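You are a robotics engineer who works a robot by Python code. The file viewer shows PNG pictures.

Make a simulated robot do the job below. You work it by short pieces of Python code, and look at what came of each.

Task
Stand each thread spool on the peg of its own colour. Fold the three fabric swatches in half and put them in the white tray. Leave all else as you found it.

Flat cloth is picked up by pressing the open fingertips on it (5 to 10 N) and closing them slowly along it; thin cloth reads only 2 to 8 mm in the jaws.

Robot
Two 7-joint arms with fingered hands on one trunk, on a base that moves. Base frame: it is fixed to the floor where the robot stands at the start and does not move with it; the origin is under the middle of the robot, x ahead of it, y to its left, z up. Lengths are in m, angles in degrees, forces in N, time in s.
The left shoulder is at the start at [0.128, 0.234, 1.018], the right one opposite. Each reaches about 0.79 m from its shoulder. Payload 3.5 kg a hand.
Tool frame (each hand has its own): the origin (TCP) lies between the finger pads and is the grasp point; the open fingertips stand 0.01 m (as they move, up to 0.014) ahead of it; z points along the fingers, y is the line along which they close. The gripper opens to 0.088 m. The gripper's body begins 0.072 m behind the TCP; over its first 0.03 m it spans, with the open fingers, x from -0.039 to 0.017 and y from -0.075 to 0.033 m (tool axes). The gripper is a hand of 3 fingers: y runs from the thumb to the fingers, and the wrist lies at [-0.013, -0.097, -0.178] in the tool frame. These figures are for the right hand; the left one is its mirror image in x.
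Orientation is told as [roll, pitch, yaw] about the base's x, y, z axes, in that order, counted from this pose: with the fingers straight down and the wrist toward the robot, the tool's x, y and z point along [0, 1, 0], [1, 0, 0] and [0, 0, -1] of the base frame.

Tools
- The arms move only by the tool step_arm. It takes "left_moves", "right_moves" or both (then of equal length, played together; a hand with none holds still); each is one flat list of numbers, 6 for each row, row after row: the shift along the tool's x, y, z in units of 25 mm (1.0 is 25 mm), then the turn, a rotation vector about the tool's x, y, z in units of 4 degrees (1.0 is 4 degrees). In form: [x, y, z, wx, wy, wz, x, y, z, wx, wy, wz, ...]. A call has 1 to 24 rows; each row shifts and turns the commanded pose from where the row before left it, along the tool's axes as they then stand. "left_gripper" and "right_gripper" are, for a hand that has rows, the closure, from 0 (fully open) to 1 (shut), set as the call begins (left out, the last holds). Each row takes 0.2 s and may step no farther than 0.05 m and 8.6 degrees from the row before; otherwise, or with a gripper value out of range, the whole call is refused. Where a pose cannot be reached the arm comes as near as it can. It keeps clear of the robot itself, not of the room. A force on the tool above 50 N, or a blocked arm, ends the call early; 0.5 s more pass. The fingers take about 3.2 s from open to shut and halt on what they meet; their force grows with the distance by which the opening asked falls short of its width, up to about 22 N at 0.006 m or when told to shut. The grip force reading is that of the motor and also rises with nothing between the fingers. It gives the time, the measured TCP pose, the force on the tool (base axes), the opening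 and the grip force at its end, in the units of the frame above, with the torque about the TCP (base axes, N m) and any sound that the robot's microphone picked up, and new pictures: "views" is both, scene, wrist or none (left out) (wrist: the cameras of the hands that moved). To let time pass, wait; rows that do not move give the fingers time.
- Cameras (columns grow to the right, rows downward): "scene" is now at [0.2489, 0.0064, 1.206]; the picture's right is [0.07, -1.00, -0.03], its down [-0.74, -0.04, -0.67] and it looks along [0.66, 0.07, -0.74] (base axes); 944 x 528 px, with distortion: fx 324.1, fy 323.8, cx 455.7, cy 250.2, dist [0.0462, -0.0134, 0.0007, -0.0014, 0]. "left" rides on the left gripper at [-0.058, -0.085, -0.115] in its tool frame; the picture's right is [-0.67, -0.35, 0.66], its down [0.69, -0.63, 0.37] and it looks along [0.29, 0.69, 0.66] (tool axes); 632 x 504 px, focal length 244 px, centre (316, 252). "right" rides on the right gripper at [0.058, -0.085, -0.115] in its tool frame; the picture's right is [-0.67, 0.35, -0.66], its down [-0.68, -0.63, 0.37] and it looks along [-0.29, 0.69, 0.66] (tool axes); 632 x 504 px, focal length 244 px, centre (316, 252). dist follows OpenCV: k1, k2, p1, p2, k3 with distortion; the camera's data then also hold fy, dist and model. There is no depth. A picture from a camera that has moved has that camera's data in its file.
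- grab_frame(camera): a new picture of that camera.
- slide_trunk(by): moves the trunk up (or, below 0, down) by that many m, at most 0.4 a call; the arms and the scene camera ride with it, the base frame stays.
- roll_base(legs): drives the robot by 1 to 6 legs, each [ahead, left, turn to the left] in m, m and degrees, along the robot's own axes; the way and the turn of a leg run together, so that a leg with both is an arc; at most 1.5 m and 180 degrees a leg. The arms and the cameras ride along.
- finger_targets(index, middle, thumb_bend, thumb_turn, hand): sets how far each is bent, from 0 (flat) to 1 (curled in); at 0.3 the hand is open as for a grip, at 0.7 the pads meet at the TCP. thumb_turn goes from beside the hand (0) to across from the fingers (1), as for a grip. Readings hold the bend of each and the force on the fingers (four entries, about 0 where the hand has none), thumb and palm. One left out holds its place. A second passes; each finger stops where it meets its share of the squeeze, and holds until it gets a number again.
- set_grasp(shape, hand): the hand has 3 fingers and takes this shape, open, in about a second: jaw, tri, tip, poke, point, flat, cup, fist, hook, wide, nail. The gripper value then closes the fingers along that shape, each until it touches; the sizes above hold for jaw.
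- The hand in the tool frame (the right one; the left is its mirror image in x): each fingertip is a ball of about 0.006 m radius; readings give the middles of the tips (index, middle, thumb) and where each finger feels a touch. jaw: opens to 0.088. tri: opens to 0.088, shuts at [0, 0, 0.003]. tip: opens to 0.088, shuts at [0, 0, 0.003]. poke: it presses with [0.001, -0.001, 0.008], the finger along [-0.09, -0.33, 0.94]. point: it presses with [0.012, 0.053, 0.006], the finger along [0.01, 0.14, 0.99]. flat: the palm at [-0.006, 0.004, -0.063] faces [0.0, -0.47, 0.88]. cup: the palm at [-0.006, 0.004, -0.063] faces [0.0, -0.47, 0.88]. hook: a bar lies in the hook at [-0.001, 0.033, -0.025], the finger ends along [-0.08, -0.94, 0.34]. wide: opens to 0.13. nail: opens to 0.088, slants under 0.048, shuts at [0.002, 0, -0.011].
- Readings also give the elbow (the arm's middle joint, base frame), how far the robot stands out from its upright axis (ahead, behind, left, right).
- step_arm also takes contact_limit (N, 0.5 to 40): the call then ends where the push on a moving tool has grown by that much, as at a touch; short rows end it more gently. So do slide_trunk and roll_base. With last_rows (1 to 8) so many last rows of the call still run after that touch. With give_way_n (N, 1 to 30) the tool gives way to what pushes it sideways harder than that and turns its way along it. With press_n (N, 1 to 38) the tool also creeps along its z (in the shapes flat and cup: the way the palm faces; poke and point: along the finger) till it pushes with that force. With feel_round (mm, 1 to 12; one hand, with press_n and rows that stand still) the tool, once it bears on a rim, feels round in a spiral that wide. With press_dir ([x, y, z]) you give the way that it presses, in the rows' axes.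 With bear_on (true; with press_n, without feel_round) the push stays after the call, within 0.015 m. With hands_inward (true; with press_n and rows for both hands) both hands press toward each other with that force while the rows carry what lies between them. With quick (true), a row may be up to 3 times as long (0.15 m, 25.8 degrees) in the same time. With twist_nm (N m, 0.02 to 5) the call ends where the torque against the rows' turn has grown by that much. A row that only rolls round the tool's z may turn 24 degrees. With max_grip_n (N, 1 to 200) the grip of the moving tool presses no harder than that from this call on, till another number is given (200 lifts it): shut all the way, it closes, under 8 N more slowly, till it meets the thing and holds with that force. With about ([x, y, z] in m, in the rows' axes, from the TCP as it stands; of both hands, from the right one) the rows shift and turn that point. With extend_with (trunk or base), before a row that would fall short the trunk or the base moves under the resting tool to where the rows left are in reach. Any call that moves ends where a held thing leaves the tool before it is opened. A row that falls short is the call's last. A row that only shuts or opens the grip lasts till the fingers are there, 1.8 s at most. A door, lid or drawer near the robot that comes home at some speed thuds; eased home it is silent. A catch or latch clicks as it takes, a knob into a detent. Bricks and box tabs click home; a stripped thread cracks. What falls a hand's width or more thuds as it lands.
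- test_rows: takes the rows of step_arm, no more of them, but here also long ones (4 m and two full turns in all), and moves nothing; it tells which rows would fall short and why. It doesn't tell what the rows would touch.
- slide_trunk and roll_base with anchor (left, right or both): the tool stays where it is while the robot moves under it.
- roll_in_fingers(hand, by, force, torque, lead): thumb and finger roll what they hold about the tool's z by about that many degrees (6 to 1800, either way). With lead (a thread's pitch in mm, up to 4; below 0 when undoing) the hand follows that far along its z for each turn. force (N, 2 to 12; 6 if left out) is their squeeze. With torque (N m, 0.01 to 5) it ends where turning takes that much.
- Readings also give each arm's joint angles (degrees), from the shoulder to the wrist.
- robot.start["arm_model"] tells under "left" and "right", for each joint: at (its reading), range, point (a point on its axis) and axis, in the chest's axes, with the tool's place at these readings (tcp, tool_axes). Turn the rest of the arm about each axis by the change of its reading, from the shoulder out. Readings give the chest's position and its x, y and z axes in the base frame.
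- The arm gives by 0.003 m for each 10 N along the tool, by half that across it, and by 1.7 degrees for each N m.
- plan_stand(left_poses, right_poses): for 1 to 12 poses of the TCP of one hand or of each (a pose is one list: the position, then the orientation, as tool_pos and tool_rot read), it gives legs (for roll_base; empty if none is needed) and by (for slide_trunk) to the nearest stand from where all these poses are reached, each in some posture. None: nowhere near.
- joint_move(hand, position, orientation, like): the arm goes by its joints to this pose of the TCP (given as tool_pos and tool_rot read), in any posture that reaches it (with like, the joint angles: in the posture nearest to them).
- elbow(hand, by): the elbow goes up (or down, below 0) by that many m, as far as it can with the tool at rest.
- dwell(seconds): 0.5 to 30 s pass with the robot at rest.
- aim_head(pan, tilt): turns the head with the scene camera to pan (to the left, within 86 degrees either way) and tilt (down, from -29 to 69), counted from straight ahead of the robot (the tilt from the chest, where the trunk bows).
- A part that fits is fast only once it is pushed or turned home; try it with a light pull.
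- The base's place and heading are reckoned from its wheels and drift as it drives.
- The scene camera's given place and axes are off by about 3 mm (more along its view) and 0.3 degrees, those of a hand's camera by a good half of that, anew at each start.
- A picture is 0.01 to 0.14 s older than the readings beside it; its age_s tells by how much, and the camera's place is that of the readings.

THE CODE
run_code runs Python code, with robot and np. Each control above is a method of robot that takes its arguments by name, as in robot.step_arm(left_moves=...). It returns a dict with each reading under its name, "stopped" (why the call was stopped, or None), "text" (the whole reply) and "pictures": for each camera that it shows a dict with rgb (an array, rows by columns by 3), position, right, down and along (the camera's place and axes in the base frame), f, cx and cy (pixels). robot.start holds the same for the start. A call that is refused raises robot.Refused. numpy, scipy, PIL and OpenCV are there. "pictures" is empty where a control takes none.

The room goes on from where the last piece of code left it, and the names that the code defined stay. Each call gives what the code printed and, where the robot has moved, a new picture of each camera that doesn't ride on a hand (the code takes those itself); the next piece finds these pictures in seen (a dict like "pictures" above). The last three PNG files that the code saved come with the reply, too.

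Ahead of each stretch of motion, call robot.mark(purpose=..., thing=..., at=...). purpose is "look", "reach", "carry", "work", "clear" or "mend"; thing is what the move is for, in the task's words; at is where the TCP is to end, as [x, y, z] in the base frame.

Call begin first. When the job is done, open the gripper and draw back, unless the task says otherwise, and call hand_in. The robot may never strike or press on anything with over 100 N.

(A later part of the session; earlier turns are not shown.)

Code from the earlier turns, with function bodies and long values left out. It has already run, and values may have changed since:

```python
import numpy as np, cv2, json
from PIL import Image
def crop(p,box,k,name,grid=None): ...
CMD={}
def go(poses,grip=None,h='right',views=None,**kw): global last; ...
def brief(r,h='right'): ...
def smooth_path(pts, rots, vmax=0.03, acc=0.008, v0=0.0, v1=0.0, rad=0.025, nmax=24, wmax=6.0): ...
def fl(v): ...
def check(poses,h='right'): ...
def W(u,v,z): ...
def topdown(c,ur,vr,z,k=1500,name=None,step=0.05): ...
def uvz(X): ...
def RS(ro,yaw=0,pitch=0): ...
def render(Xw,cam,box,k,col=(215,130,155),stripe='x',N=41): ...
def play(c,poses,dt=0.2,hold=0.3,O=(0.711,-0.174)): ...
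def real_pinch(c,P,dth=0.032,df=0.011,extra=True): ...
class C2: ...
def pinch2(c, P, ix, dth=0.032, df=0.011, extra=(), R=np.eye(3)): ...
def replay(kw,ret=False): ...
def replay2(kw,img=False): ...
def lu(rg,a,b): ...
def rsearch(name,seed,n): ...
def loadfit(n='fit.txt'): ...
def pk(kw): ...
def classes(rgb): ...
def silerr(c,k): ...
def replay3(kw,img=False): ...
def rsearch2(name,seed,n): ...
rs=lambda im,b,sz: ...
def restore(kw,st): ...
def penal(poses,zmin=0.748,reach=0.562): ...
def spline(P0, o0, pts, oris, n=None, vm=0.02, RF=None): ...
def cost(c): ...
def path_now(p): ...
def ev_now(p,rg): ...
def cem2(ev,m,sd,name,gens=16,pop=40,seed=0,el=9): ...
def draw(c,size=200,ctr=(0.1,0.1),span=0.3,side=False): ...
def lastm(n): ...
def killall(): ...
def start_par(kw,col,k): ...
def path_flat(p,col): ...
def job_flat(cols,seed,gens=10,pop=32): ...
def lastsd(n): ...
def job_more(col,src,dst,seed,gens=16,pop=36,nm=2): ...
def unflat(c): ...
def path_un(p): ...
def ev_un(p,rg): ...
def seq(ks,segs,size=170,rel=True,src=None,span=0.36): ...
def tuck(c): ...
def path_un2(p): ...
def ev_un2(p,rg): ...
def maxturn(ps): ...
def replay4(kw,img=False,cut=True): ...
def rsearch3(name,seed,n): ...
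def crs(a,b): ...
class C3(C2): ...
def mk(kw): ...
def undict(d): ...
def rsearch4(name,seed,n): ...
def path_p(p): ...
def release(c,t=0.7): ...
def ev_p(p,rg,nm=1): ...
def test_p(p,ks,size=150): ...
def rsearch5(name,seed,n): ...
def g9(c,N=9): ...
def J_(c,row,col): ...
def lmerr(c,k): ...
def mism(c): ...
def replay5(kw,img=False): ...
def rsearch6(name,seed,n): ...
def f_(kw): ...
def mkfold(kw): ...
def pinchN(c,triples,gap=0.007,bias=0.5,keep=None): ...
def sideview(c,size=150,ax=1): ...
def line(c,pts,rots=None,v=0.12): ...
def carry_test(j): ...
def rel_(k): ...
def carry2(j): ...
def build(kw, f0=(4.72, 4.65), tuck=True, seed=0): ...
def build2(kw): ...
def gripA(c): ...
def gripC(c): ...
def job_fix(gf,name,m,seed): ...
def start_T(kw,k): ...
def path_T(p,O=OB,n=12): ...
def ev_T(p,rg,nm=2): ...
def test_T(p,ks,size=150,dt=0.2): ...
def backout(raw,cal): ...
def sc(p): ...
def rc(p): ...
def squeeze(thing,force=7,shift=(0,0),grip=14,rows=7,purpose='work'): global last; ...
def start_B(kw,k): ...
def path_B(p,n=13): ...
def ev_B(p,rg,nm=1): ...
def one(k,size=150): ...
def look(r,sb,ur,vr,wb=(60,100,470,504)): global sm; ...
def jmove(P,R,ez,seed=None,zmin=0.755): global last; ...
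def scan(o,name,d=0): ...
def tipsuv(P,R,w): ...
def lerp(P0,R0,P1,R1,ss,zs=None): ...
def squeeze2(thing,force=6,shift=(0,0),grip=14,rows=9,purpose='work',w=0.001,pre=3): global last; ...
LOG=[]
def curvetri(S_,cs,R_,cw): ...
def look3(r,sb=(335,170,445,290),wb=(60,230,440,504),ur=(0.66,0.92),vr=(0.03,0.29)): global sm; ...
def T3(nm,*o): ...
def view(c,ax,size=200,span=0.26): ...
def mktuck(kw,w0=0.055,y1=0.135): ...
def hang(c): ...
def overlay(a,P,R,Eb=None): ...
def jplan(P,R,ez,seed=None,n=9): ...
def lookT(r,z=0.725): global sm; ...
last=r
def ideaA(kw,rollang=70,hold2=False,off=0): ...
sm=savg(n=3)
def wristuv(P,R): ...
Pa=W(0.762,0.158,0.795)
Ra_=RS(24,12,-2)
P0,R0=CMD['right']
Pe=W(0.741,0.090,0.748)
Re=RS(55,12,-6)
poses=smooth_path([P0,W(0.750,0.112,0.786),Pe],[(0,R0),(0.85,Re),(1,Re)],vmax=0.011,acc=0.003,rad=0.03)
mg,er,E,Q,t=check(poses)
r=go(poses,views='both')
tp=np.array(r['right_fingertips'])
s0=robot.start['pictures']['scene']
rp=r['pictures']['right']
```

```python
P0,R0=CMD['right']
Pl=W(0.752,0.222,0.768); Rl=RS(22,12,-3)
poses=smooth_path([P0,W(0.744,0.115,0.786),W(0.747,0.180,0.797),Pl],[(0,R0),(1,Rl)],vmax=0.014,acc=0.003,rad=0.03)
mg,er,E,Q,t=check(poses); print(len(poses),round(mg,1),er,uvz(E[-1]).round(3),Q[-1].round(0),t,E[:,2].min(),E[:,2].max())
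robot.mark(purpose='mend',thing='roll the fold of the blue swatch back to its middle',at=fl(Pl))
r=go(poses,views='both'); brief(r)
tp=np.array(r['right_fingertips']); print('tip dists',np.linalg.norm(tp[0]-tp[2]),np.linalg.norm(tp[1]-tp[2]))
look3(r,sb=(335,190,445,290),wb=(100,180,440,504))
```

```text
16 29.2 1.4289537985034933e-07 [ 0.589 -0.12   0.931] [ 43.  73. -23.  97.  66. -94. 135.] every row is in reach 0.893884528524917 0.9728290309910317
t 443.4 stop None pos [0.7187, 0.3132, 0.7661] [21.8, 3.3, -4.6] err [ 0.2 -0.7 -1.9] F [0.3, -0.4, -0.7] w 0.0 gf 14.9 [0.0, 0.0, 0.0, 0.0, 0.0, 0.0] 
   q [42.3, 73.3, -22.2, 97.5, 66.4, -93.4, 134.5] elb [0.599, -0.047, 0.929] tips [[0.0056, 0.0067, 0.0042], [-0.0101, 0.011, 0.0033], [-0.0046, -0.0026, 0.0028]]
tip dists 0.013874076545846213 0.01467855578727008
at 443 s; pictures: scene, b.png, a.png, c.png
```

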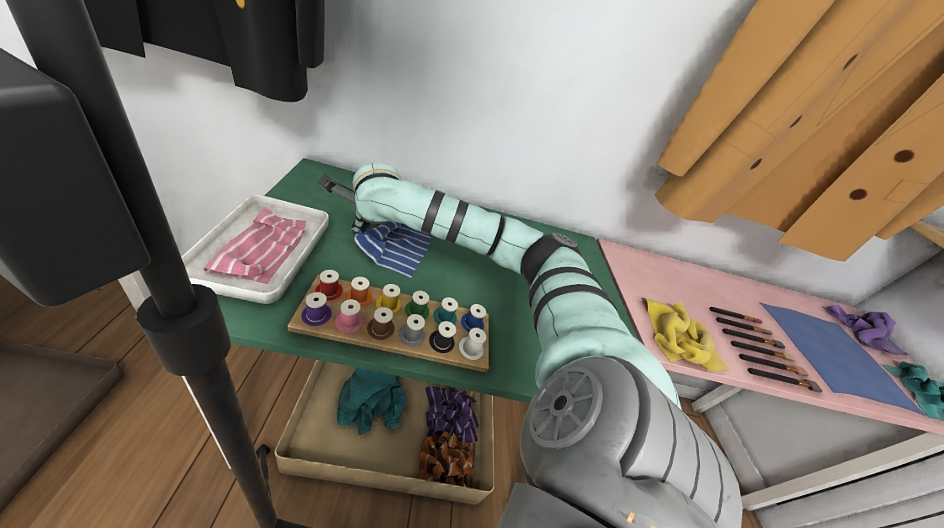

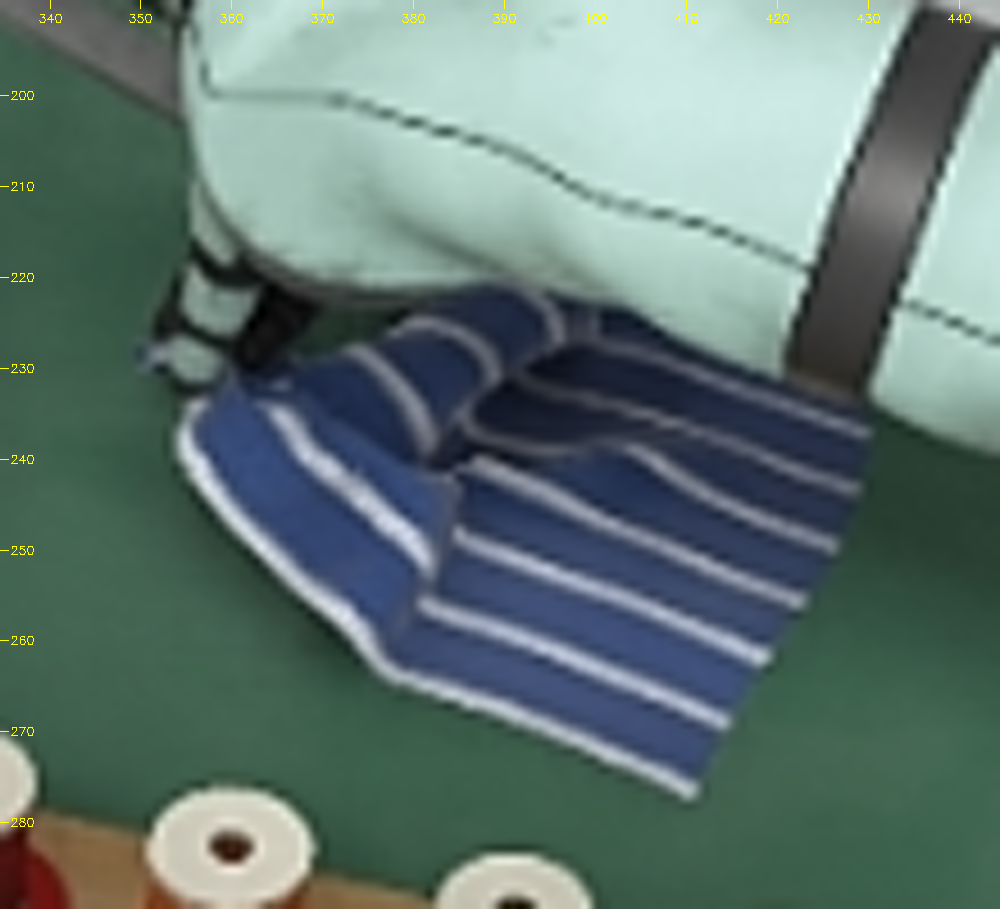

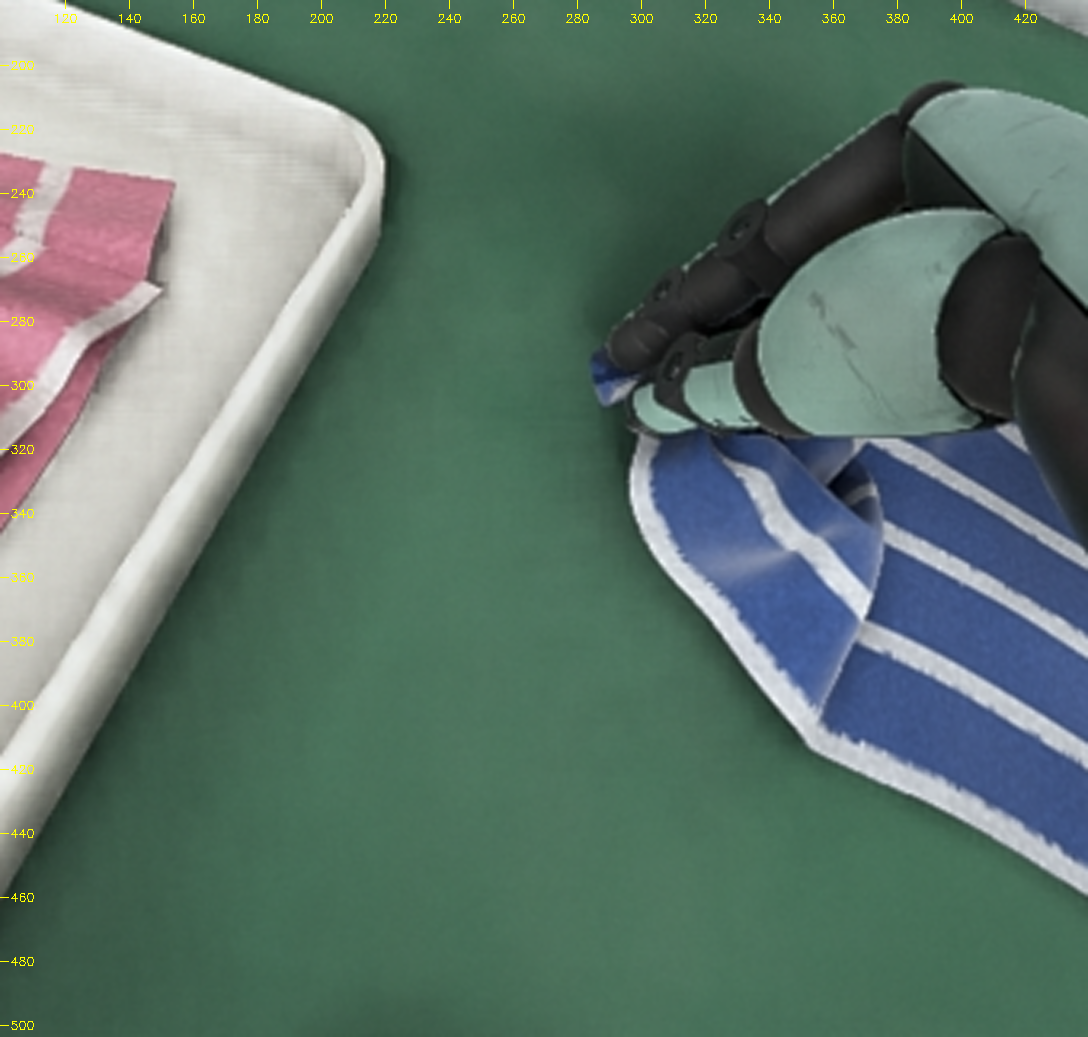

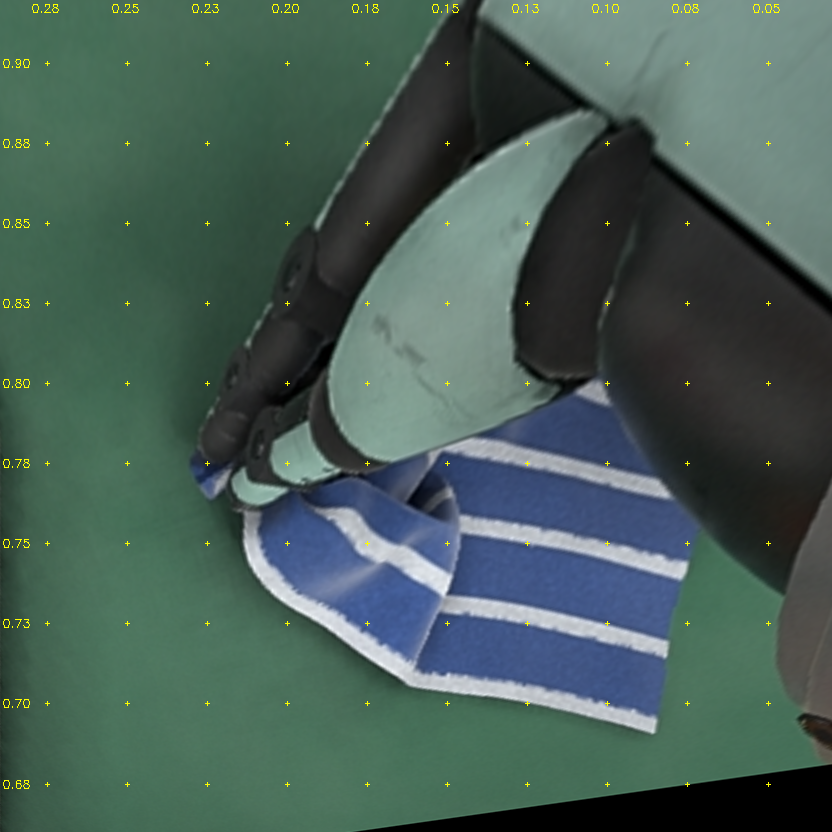

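```python
P0,R0=CMD['right']
Pl=W(0.748,0.246,0.737); Rl=RS(20,12,-3)
poses=smooth_path([P0,Pl],[(0,R0),(1,Rl)],vmax=0.012,acc=0.004)
mg,er,E,Q,t=check(poses); print(len(poses),round(mg,1),er,uvz(E[-1]).round(3),Q[-1].round(0),t,E[:,2].min(),E[:,2].max())
robot.mark(purpose='mend',thing='stretch the old crease out of the blue swatch',at=fl(Pl))
r=go(poses,views='both'); brief(r)
tp=np.array(r['right_fingertips']); print('tip dists',np.linalg.norm(tp[0]-tp[2]),np.linalg.norm(tp[1]-tp[2]))
look3(r,sb=(335,190,445,290),wb=(160,180,500,504))
```

```text
7 37.0 5.5141560175088874e-08 [ 0.585 -0.09   0.906] [ 47.  67. -27.  92.  62. -95. 134.] every row is in reach 0.9063276842608762 0.9277656757968387
t 445.0 stop None pos [0.7114, 0.3362, 0.735] [19.8, 3.4, -4.7] err [-0.1 -1.  -2. ] F [0.5, 0.9, -1.1] w 0.0 gf 14.8 [0.0, 0.1, 0.0, 0.0, 0.0, 0.0] 
   q [46.6, 66.7, -26.3, 91.7, 62.5, -94.5, 133.7] elb [0.591, -0.018, 0.906] tips [[0.0056, 0.0067, 0.0042], [-0.0101, 0.011, 0.0033], [-0.0046, -0.0026, 0.0028]]
tip dists 0.013874076545846213 0.01467855578727008
at 445 s; pictures: scene, b.png, a.png, c.png
```

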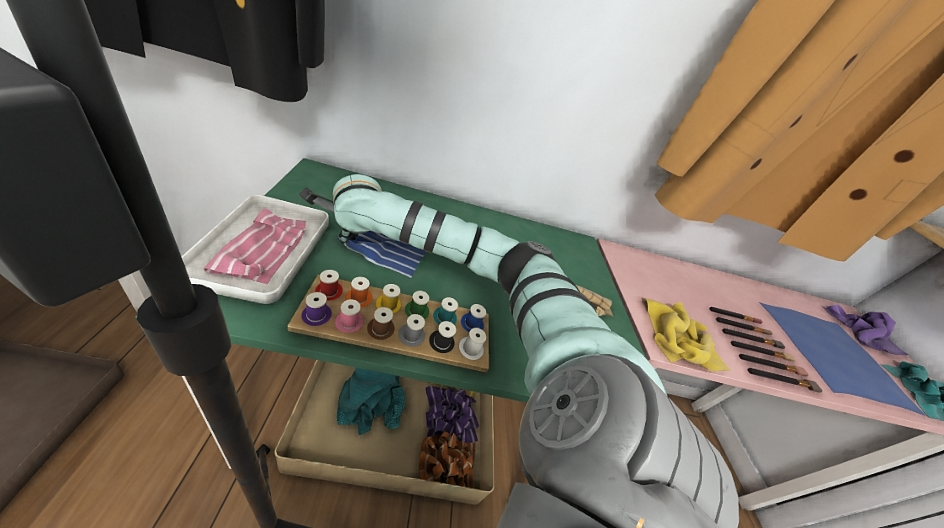

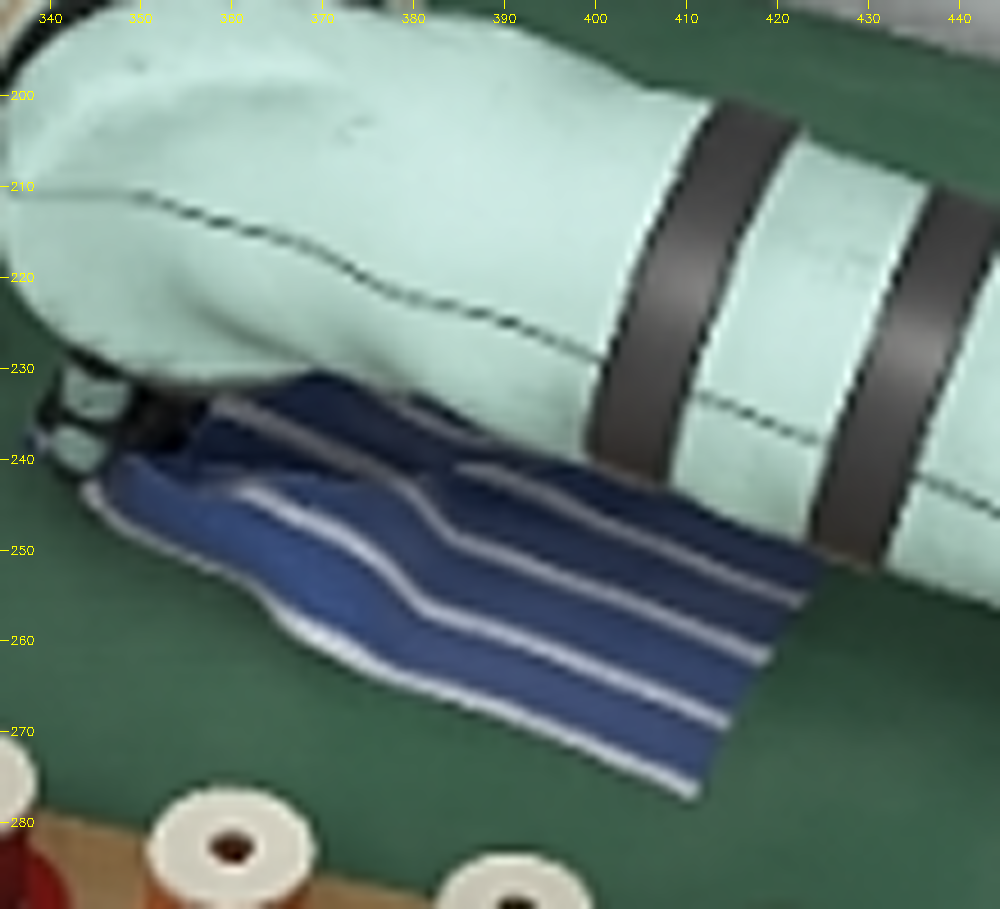

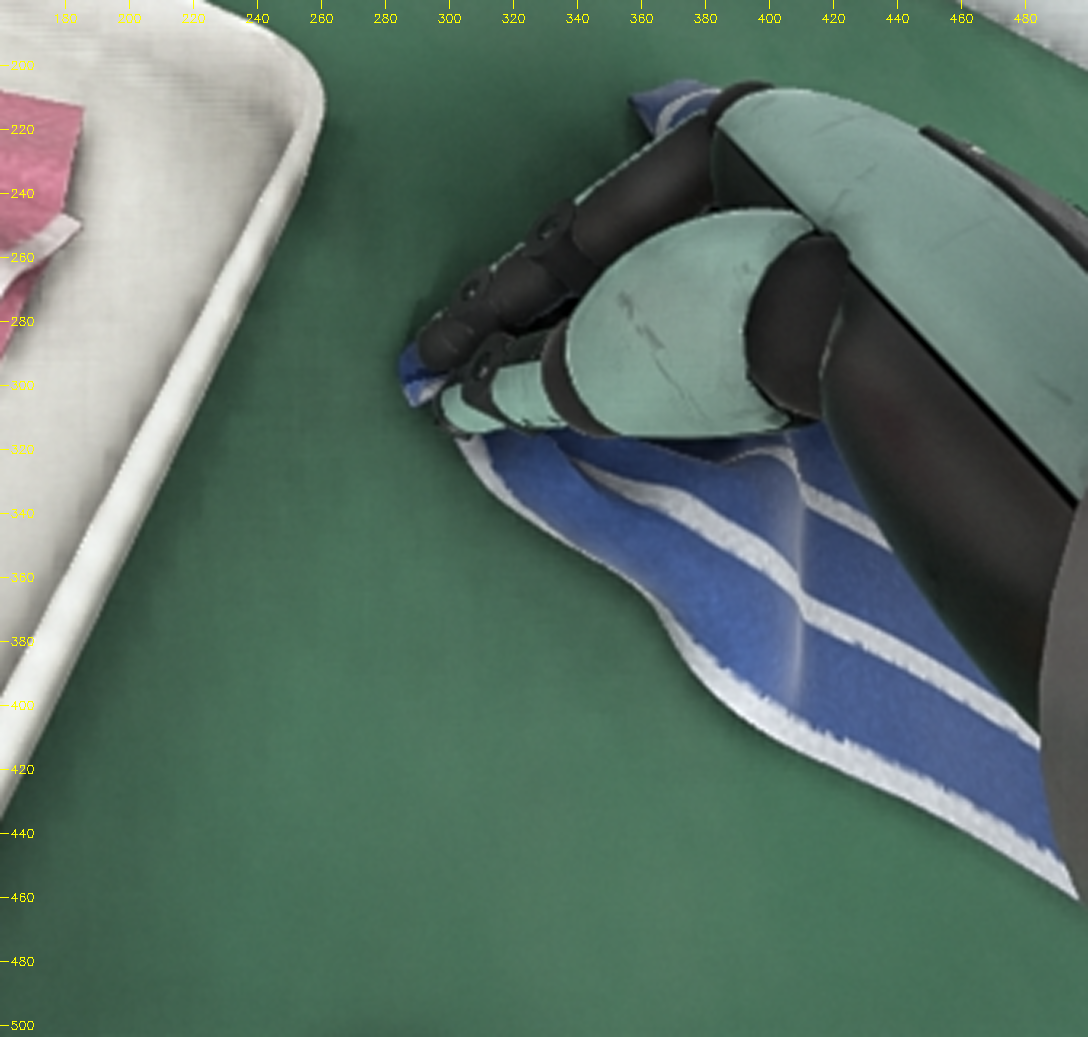

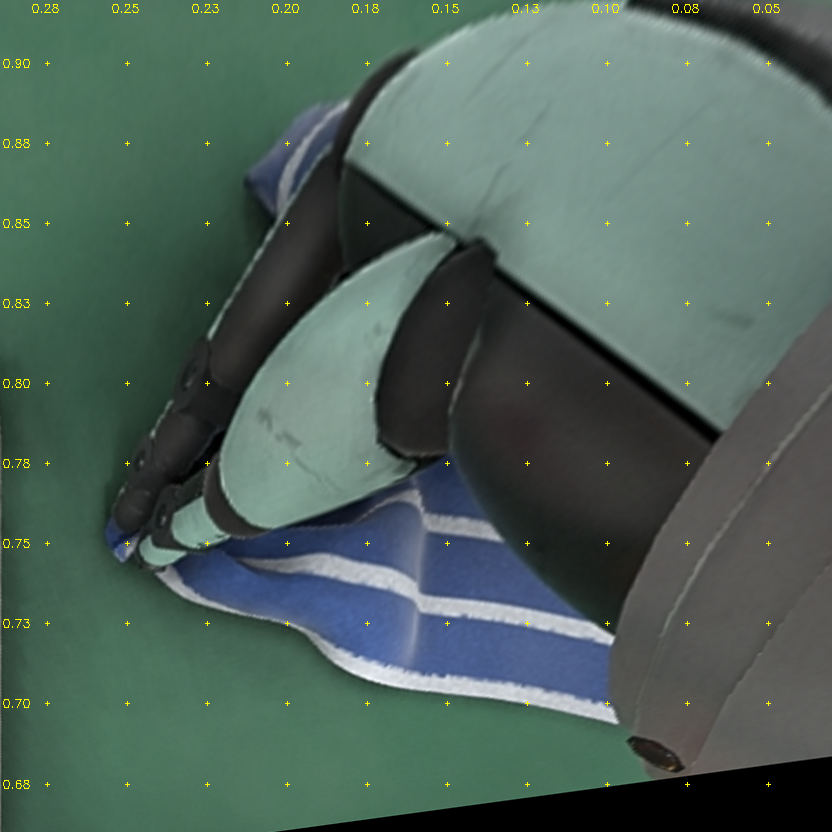

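```python
P0,R0=CMD['right']
Pe=W(0.734,0.112,0.750); Re=RS(58,12,-8)
poses=smooth_path([P0,W(0.745,0.228,0.772),W(0.743,0.180,0.793),W(0.738,0.132,0.782),Pe],[(0,R0),(0.9,Re),(1,Re)],vmax=0.012,acc=0.003,rad=0.03)
mg,er,E,Q,t=check(poses); print(len(poses),round(mg,1),er,uvz(E[-1]).round(3),Q[-1].round(0),t,E[:,2].min(),E[:,2].max(),wristuv(Pe,Re))
robot.mark(purpose='work',thing='fold the blue swatch in half',at=fl(Pe))
r=go(poses,views='both'); brief(r)
tp=np.array(r['right_fingertips']); print('tip dists',np.linalg.norm(tp[0]-tp[2]),np.linalg.norm(tp[1]-tp[2]))
look3(r,sb=(350,190,460,290),wb=(140,140,440,440))
```

```text
19 23.1 1.2713715754786363e-07 [ 0.503 -0.286  0.9  ] [-11.  66.  13. 114.  28. -44. 147.] every row is in reach 0.8996542016318326 0.9590963331892917 [ 0.619 -0.025  0.846]
t 449.2 stop None pos [0.7144, 0.2016, 0.7489] [57.5, 8.4, -4.9] err [ 0.1 -0.9 -1.1] F [-1.1, 1.8, 0.5] w 0.0 gf 15.0 [0.0, 0.1, 0.0, 0.1, 0.0, 0.0] 
   q [-10.9, 64.7, 13.9, 113.7, 29.5, -44.3, 144.3] elb [0.531, -0.221, 0.892] tips [[0.0056, 0.0067, 0.0042], [-0.0101, 0.011, 0.0033], [-0.0046, -0.0026, 0.0028]]
tip dists 0.013874076545846213 0.01467855578727008
at 449 s; pictures: scene, b.png, a.png, c.png
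```

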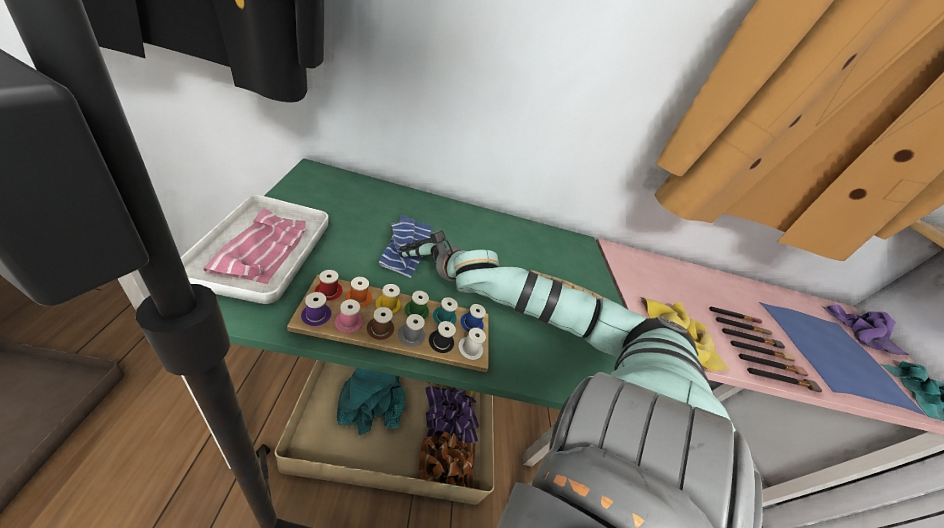

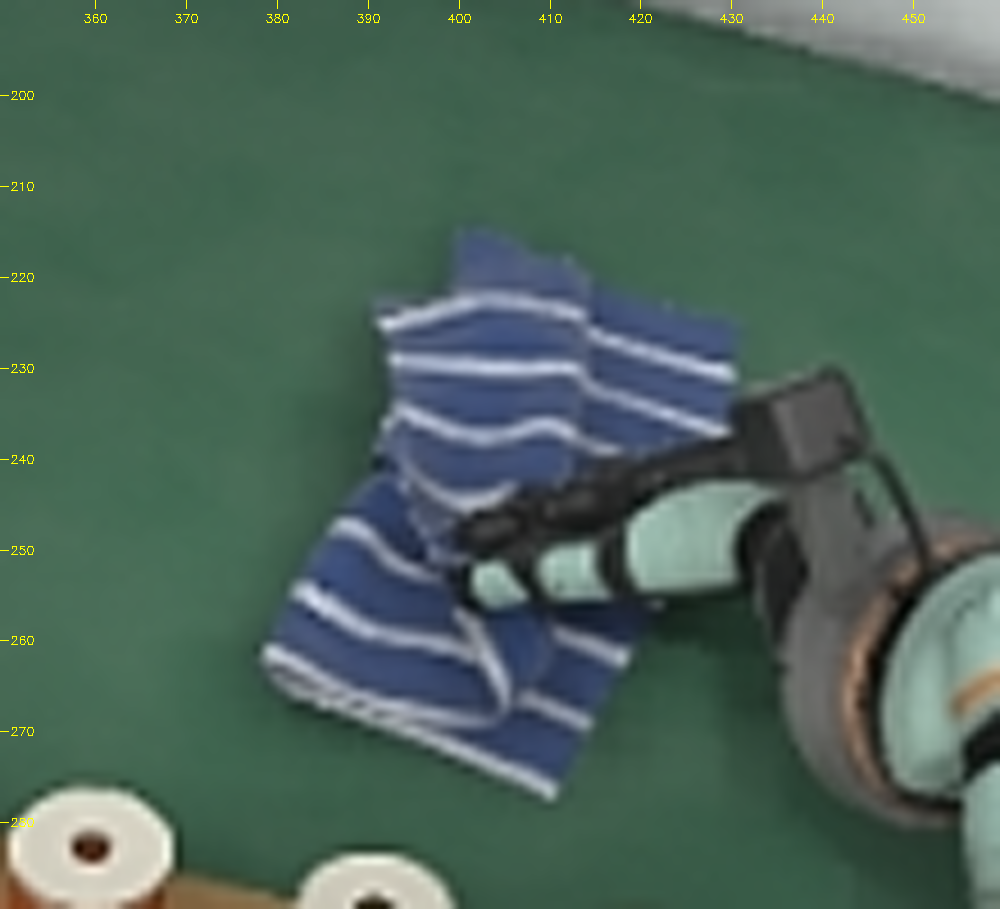

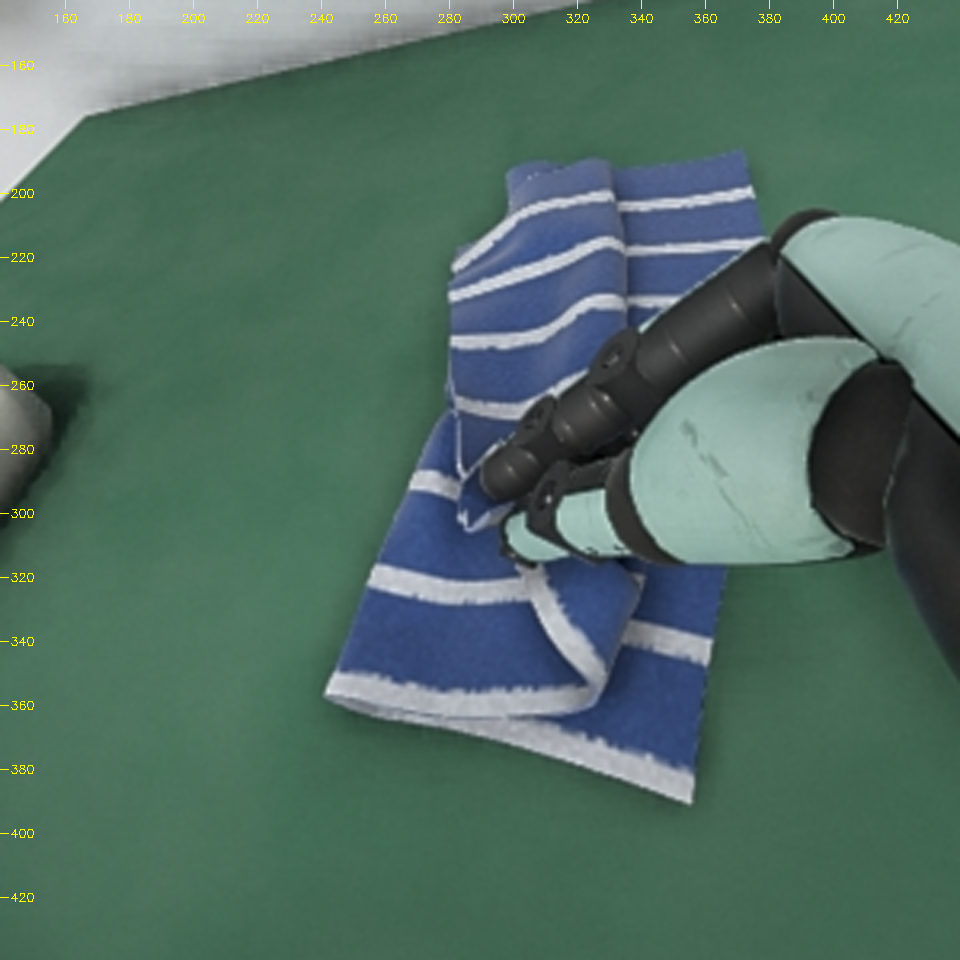

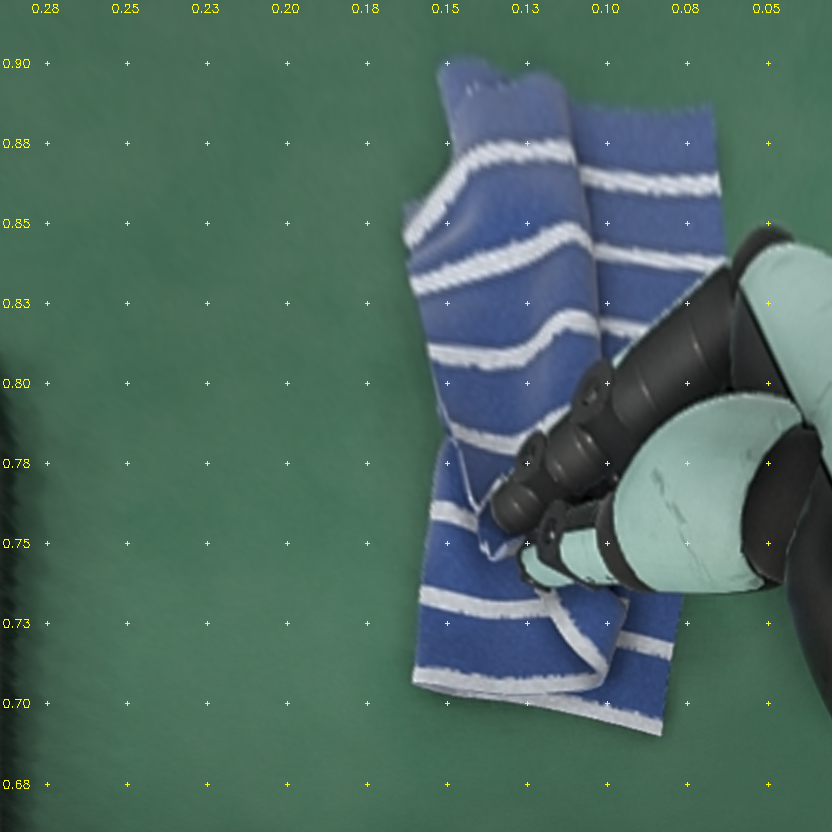

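```python
P0,R0=CMD['right']
Pe=W(0.729,0.072,0.742); Re=RS(60,10,-10)
poses=smooth_path([P0,W(0.731,0.088,0.753),Pe],[(0,R0),(1,Re)],vmax=0.009,acc=0.003,rad=0.02)
mg,er,E,Q,t=check(poses); print(len(poses),round(mg,1),er,uvz(E[-1]).round(3),Q[-1].round(0),t,E[:,2].min(),E[:,2].max(),wristuv(Pe,Re))
robot.mark(purpose='work',thing='fold the blue swatch in half',at=fl(Pe))
r=go(poses,views='both'); brief(r)
tp=np.array(r['right_fingertips']); print('tip dists',np.linalg.norm(tp[0]-tp[2]),np.linalg.norm(tp[1]-tp[2]))
look3(r,sb=(350,190,460,290),wb=(140,140,440,440),vr=(0.0,0.26))
```

```text
8 27.8 2.933887935699268e-08 [ 0.478 -0.315  0.907] [-21.  64.  19. 113.  28. -32. 140.] every row is in reach 0.8922699344205509 0.9073343759912589 [ 0.62  -0.072  0.835]
t 451.2 stop None pos [0.7143, 0.1616, 0.7414] [59.8, 10.4, -3.0] err [-0.1 -0.6 -0.6] F [-0.3, 1.4, 0.4] w 0.0 gf 14.9 [0.0, 0.0, 0.1, 0.0, 0.1, 0.1] 
   q [-20.5, 63.2, 19.1, 113.1, 29.3, -32.3, 139.5] elb [0.512, -0.253, 0.905] tips [[0.0056, 0.0067, 0.0042], [-0.0101, 0.011, 0.0033], [-0.0046, -0.0026, 0.0028]]
tip dists 0.013874076545846213 0.01467855578727008
at 451 s; pictures: scene, b.png, a.png, c.png
```

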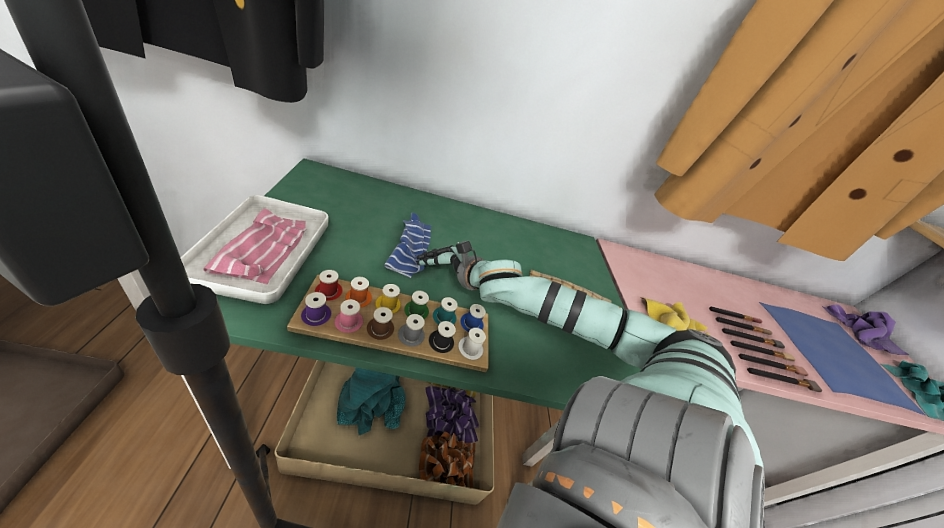

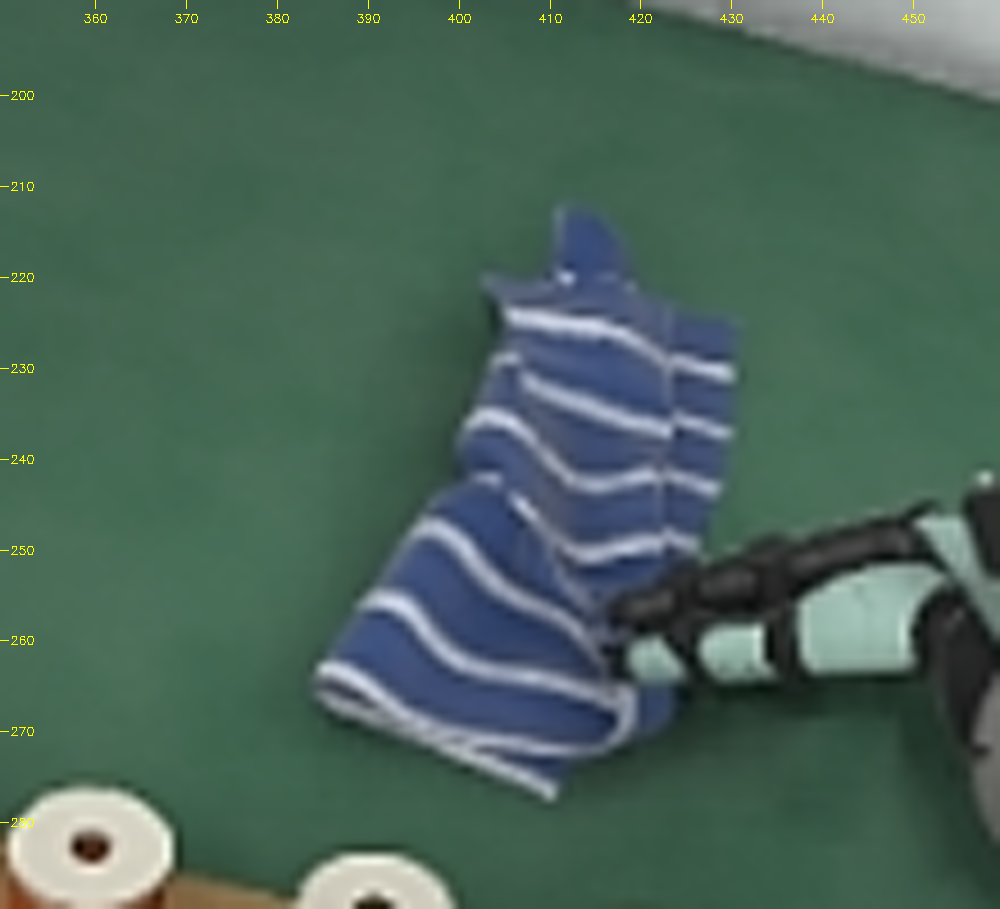

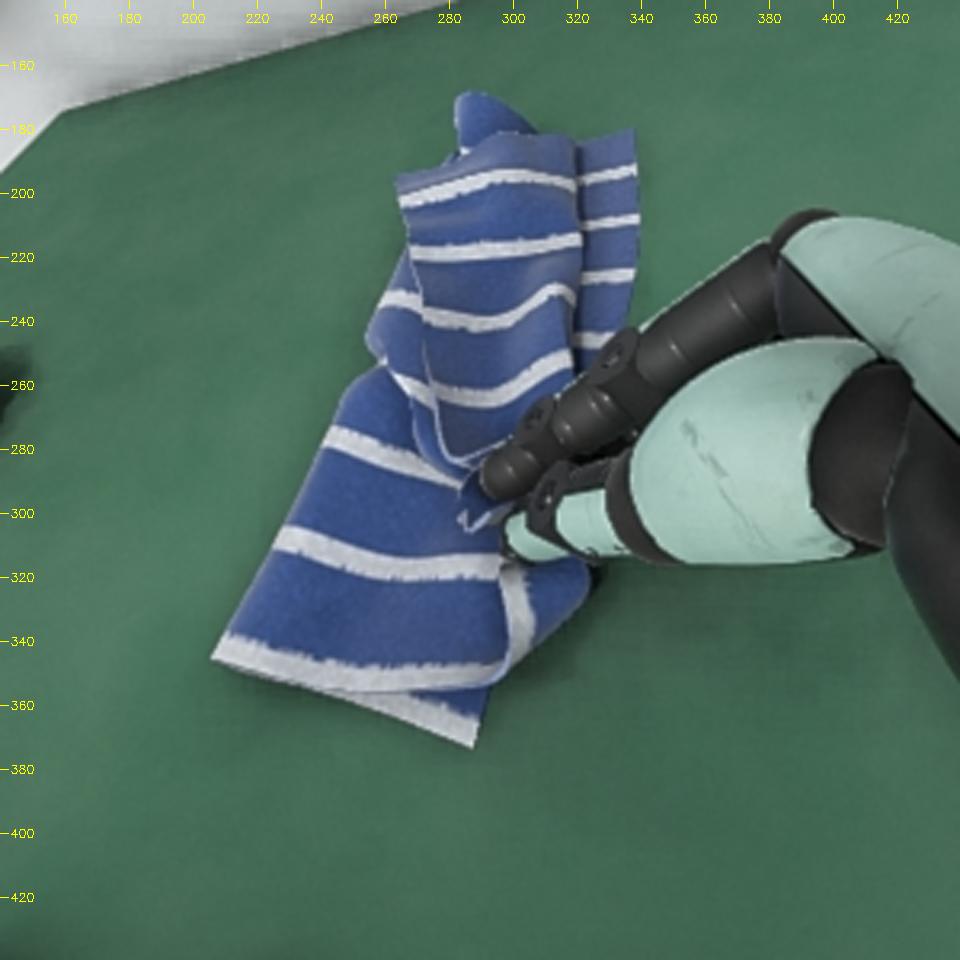

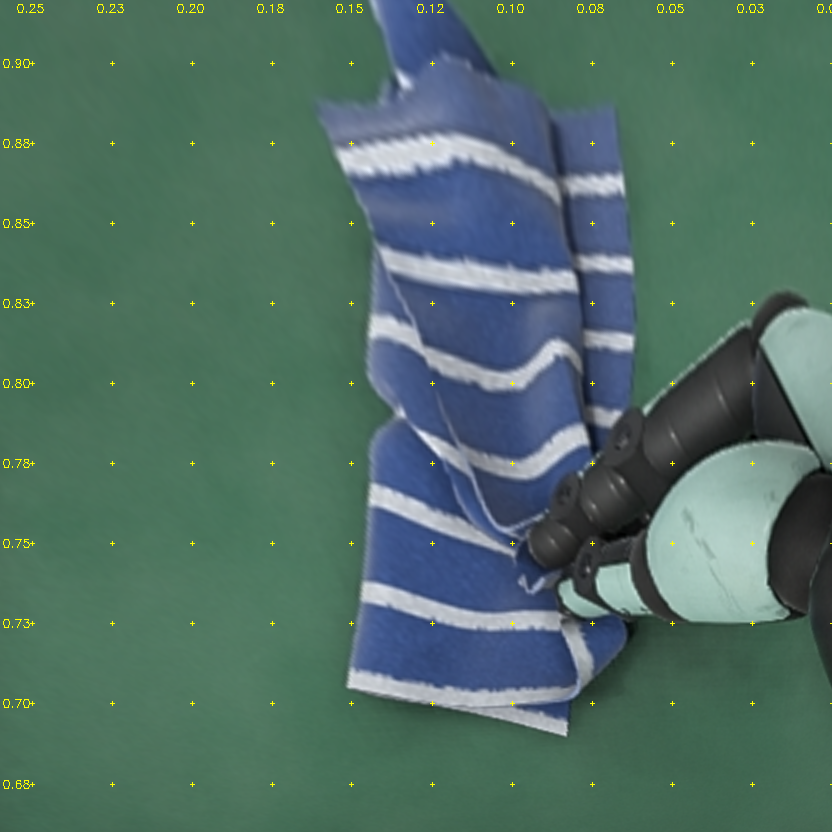

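```python
print({k:last[k] for k in last if k.startswith('left_') or k.startswith('chest') or k.startswith('head')})
print({k:robot.start[k] for k in robot.start if k.startswith('left_')})
gl=robot.grab_frame(camera='left')['pictures']['left']
Image.fromarray(gl['rgb']).resize((1264,1008)).save('a.png')
Image.fromarray(robot.start['pictures']['scene']['rgb']).resize((1416,792)).save('b.png')
print(robot.start['pictures'].keys())
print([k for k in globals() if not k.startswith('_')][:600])
print(type(LOG), len(LOG))
```

```text
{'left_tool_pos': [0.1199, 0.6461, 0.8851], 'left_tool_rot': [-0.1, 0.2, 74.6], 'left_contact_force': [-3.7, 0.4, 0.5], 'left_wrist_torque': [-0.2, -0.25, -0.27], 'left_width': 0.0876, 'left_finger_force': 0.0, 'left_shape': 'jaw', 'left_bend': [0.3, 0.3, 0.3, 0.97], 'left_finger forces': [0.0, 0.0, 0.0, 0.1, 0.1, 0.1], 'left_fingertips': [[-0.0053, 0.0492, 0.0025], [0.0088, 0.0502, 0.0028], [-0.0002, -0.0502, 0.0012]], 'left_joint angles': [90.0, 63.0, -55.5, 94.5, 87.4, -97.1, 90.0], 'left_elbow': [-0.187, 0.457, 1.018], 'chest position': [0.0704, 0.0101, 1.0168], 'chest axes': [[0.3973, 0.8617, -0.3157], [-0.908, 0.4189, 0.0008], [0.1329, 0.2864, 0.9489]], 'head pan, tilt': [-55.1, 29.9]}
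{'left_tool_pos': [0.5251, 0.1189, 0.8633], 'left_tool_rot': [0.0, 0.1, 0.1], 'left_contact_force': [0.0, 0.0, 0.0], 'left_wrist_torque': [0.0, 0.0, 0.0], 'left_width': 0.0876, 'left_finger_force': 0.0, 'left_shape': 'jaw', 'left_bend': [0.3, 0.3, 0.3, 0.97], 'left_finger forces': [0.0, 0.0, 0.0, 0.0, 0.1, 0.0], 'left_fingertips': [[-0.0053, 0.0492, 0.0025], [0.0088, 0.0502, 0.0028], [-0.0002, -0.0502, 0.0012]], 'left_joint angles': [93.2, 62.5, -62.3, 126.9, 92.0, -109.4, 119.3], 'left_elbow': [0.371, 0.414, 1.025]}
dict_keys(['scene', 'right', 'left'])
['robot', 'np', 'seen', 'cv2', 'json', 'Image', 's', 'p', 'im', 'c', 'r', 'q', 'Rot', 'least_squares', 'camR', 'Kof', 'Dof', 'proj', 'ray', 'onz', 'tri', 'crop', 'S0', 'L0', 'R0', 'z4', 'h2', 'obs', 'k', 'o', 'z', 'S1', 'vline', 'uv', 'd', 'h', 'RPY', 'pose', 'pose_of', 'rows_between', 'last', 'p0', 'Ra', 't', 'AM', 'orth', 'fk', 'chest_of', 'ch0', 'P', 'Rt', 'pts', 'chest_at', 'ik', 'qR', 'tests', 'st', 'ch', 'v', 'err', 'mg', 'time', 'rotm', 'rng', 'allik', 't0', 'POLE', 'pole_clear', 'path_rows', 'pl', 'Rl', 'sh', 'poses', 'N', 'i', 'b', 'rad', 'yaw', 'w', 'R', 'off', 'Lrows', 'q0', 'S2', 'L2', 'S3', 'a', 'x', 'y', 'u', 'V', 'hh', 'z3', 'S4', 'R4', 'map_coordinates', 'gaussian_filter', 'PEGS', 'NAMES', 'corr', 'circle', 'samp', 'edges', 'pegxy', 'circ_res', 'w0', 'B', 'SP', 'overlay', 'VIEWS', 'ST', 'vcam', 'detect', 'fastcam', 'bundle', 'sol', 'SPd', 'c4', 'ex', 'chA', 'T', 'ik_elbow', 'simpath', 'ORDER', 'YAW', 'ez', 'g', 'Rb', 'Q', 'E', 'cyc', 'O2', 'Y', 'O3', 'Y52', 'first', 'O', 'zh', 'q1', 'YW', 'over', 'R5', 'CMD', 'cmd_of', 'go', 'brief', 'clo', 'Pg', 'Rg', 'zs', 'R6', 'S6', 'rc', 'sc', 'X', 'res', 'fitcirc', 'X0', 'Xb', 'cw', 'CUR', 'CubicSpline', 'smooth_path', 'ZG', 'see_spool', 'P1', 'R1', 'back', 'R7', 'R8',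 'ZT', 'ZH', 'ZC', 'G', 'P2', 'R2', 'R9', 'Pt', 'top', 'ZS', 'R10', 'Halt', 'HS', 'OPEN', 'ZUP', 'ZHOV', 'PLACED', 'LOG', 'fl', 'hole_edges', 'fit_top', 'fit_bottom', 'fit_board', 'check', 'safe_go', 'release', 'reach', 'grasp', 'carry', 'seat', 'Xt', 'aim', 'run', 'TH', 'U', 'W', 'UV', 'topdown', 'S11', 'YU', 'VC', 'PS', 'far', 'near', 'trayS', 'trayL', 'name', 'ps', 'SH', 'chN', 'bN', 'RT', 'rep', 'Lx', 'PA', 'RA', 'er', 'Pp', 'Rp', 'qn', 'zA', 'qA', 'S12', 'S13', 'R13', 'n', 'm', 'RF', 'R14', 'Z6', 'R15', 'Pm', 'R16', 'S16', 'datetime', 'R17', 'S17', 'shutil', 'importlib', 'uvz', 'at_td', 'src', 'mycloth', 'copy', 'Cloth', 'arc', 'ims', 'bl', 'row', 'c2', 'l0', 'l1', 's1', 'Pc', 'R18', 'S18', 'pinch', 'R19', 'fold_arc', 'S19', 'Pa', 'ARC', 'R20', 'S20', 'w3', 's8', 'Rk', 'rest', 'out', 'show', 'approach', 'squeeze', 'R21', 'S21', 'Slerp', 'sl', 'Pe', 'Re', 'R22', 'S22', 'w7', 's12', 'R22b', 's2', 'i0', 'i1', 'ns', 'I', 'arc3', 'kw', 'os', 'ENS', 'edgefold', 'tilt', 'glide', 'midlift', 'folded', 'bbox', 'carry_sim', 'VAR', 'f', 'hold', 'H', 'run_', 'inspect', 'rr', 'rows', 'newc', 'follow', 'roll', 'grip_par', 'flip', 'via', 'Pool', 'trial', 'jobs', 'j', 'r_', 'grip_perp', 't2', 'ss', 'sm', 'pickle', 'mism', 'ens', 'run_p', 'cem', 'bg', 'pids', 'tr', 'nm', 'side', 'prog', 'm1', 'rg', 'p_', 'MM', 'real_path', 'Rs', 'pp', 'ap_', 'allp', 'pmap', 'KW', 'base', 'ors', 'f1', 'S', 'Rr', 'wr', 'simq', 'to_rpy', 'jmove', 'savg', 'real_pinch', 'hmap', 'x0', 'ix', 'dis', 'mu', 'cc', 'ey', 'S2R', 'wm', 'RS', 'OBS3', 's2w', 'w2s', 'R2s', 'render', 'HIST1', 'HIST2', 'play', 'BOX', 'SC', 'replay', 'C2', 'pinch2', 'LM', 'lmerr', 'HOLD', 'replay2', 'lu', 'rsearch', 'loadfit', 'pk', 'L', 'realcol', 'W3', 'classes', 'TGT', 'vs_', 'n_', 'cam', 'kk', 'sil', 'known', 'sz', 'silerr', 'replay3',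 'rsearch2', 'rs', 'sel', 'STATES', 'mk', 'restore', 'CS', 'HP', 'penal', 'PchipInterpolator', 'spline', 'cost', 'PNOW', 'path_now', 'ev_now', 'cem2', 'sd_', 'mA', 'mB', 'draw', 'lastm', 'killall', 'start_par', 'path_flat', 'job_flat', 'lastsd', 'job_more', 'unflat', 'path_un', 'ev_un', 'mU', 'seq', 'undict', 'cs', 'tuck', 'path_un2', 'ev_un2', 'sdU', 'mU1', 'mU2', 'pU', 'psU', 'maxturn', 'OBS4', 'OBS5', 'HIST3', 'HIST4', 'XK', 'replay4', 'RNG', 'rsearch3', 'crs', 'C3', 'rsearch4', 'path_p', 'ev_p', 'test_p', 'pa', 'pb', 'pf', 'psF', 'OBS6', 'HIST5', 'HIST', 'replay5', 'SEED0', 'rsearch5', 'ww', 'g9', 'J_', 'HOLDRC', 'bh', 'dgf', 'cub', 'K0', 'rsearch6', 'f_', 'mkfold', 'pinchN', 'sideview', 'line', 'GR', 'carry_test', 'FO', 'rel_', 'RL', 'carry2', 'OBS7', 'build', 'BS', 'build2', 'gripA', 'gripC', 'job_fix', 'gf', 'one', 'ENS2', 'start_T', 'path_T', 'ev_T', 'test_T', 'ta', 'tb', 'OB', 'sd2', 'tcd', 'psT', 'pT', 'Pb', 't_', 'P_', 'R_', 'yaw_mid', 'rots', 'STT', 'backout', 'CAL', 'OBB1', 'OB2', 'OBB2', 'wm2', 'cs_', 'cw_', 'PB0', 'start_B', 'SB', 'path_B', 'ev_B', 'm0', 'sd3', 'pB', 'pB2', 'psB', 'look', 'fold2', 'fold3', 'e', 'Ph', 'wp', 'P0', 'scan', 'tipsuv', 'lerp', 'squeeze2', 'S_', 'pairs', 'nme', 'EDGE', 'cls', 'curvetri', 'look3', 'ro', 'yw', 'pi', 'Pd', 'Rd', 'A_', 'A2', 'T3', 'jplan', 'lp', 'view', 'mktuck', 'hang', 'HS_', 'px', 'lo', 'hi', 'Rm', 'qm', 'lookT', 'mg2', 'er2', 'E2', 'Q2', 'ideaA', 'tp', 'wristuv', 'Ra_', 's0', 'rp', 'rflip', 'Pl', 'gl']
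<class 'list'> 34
at 451 s; pictures: a.png, b.png
```

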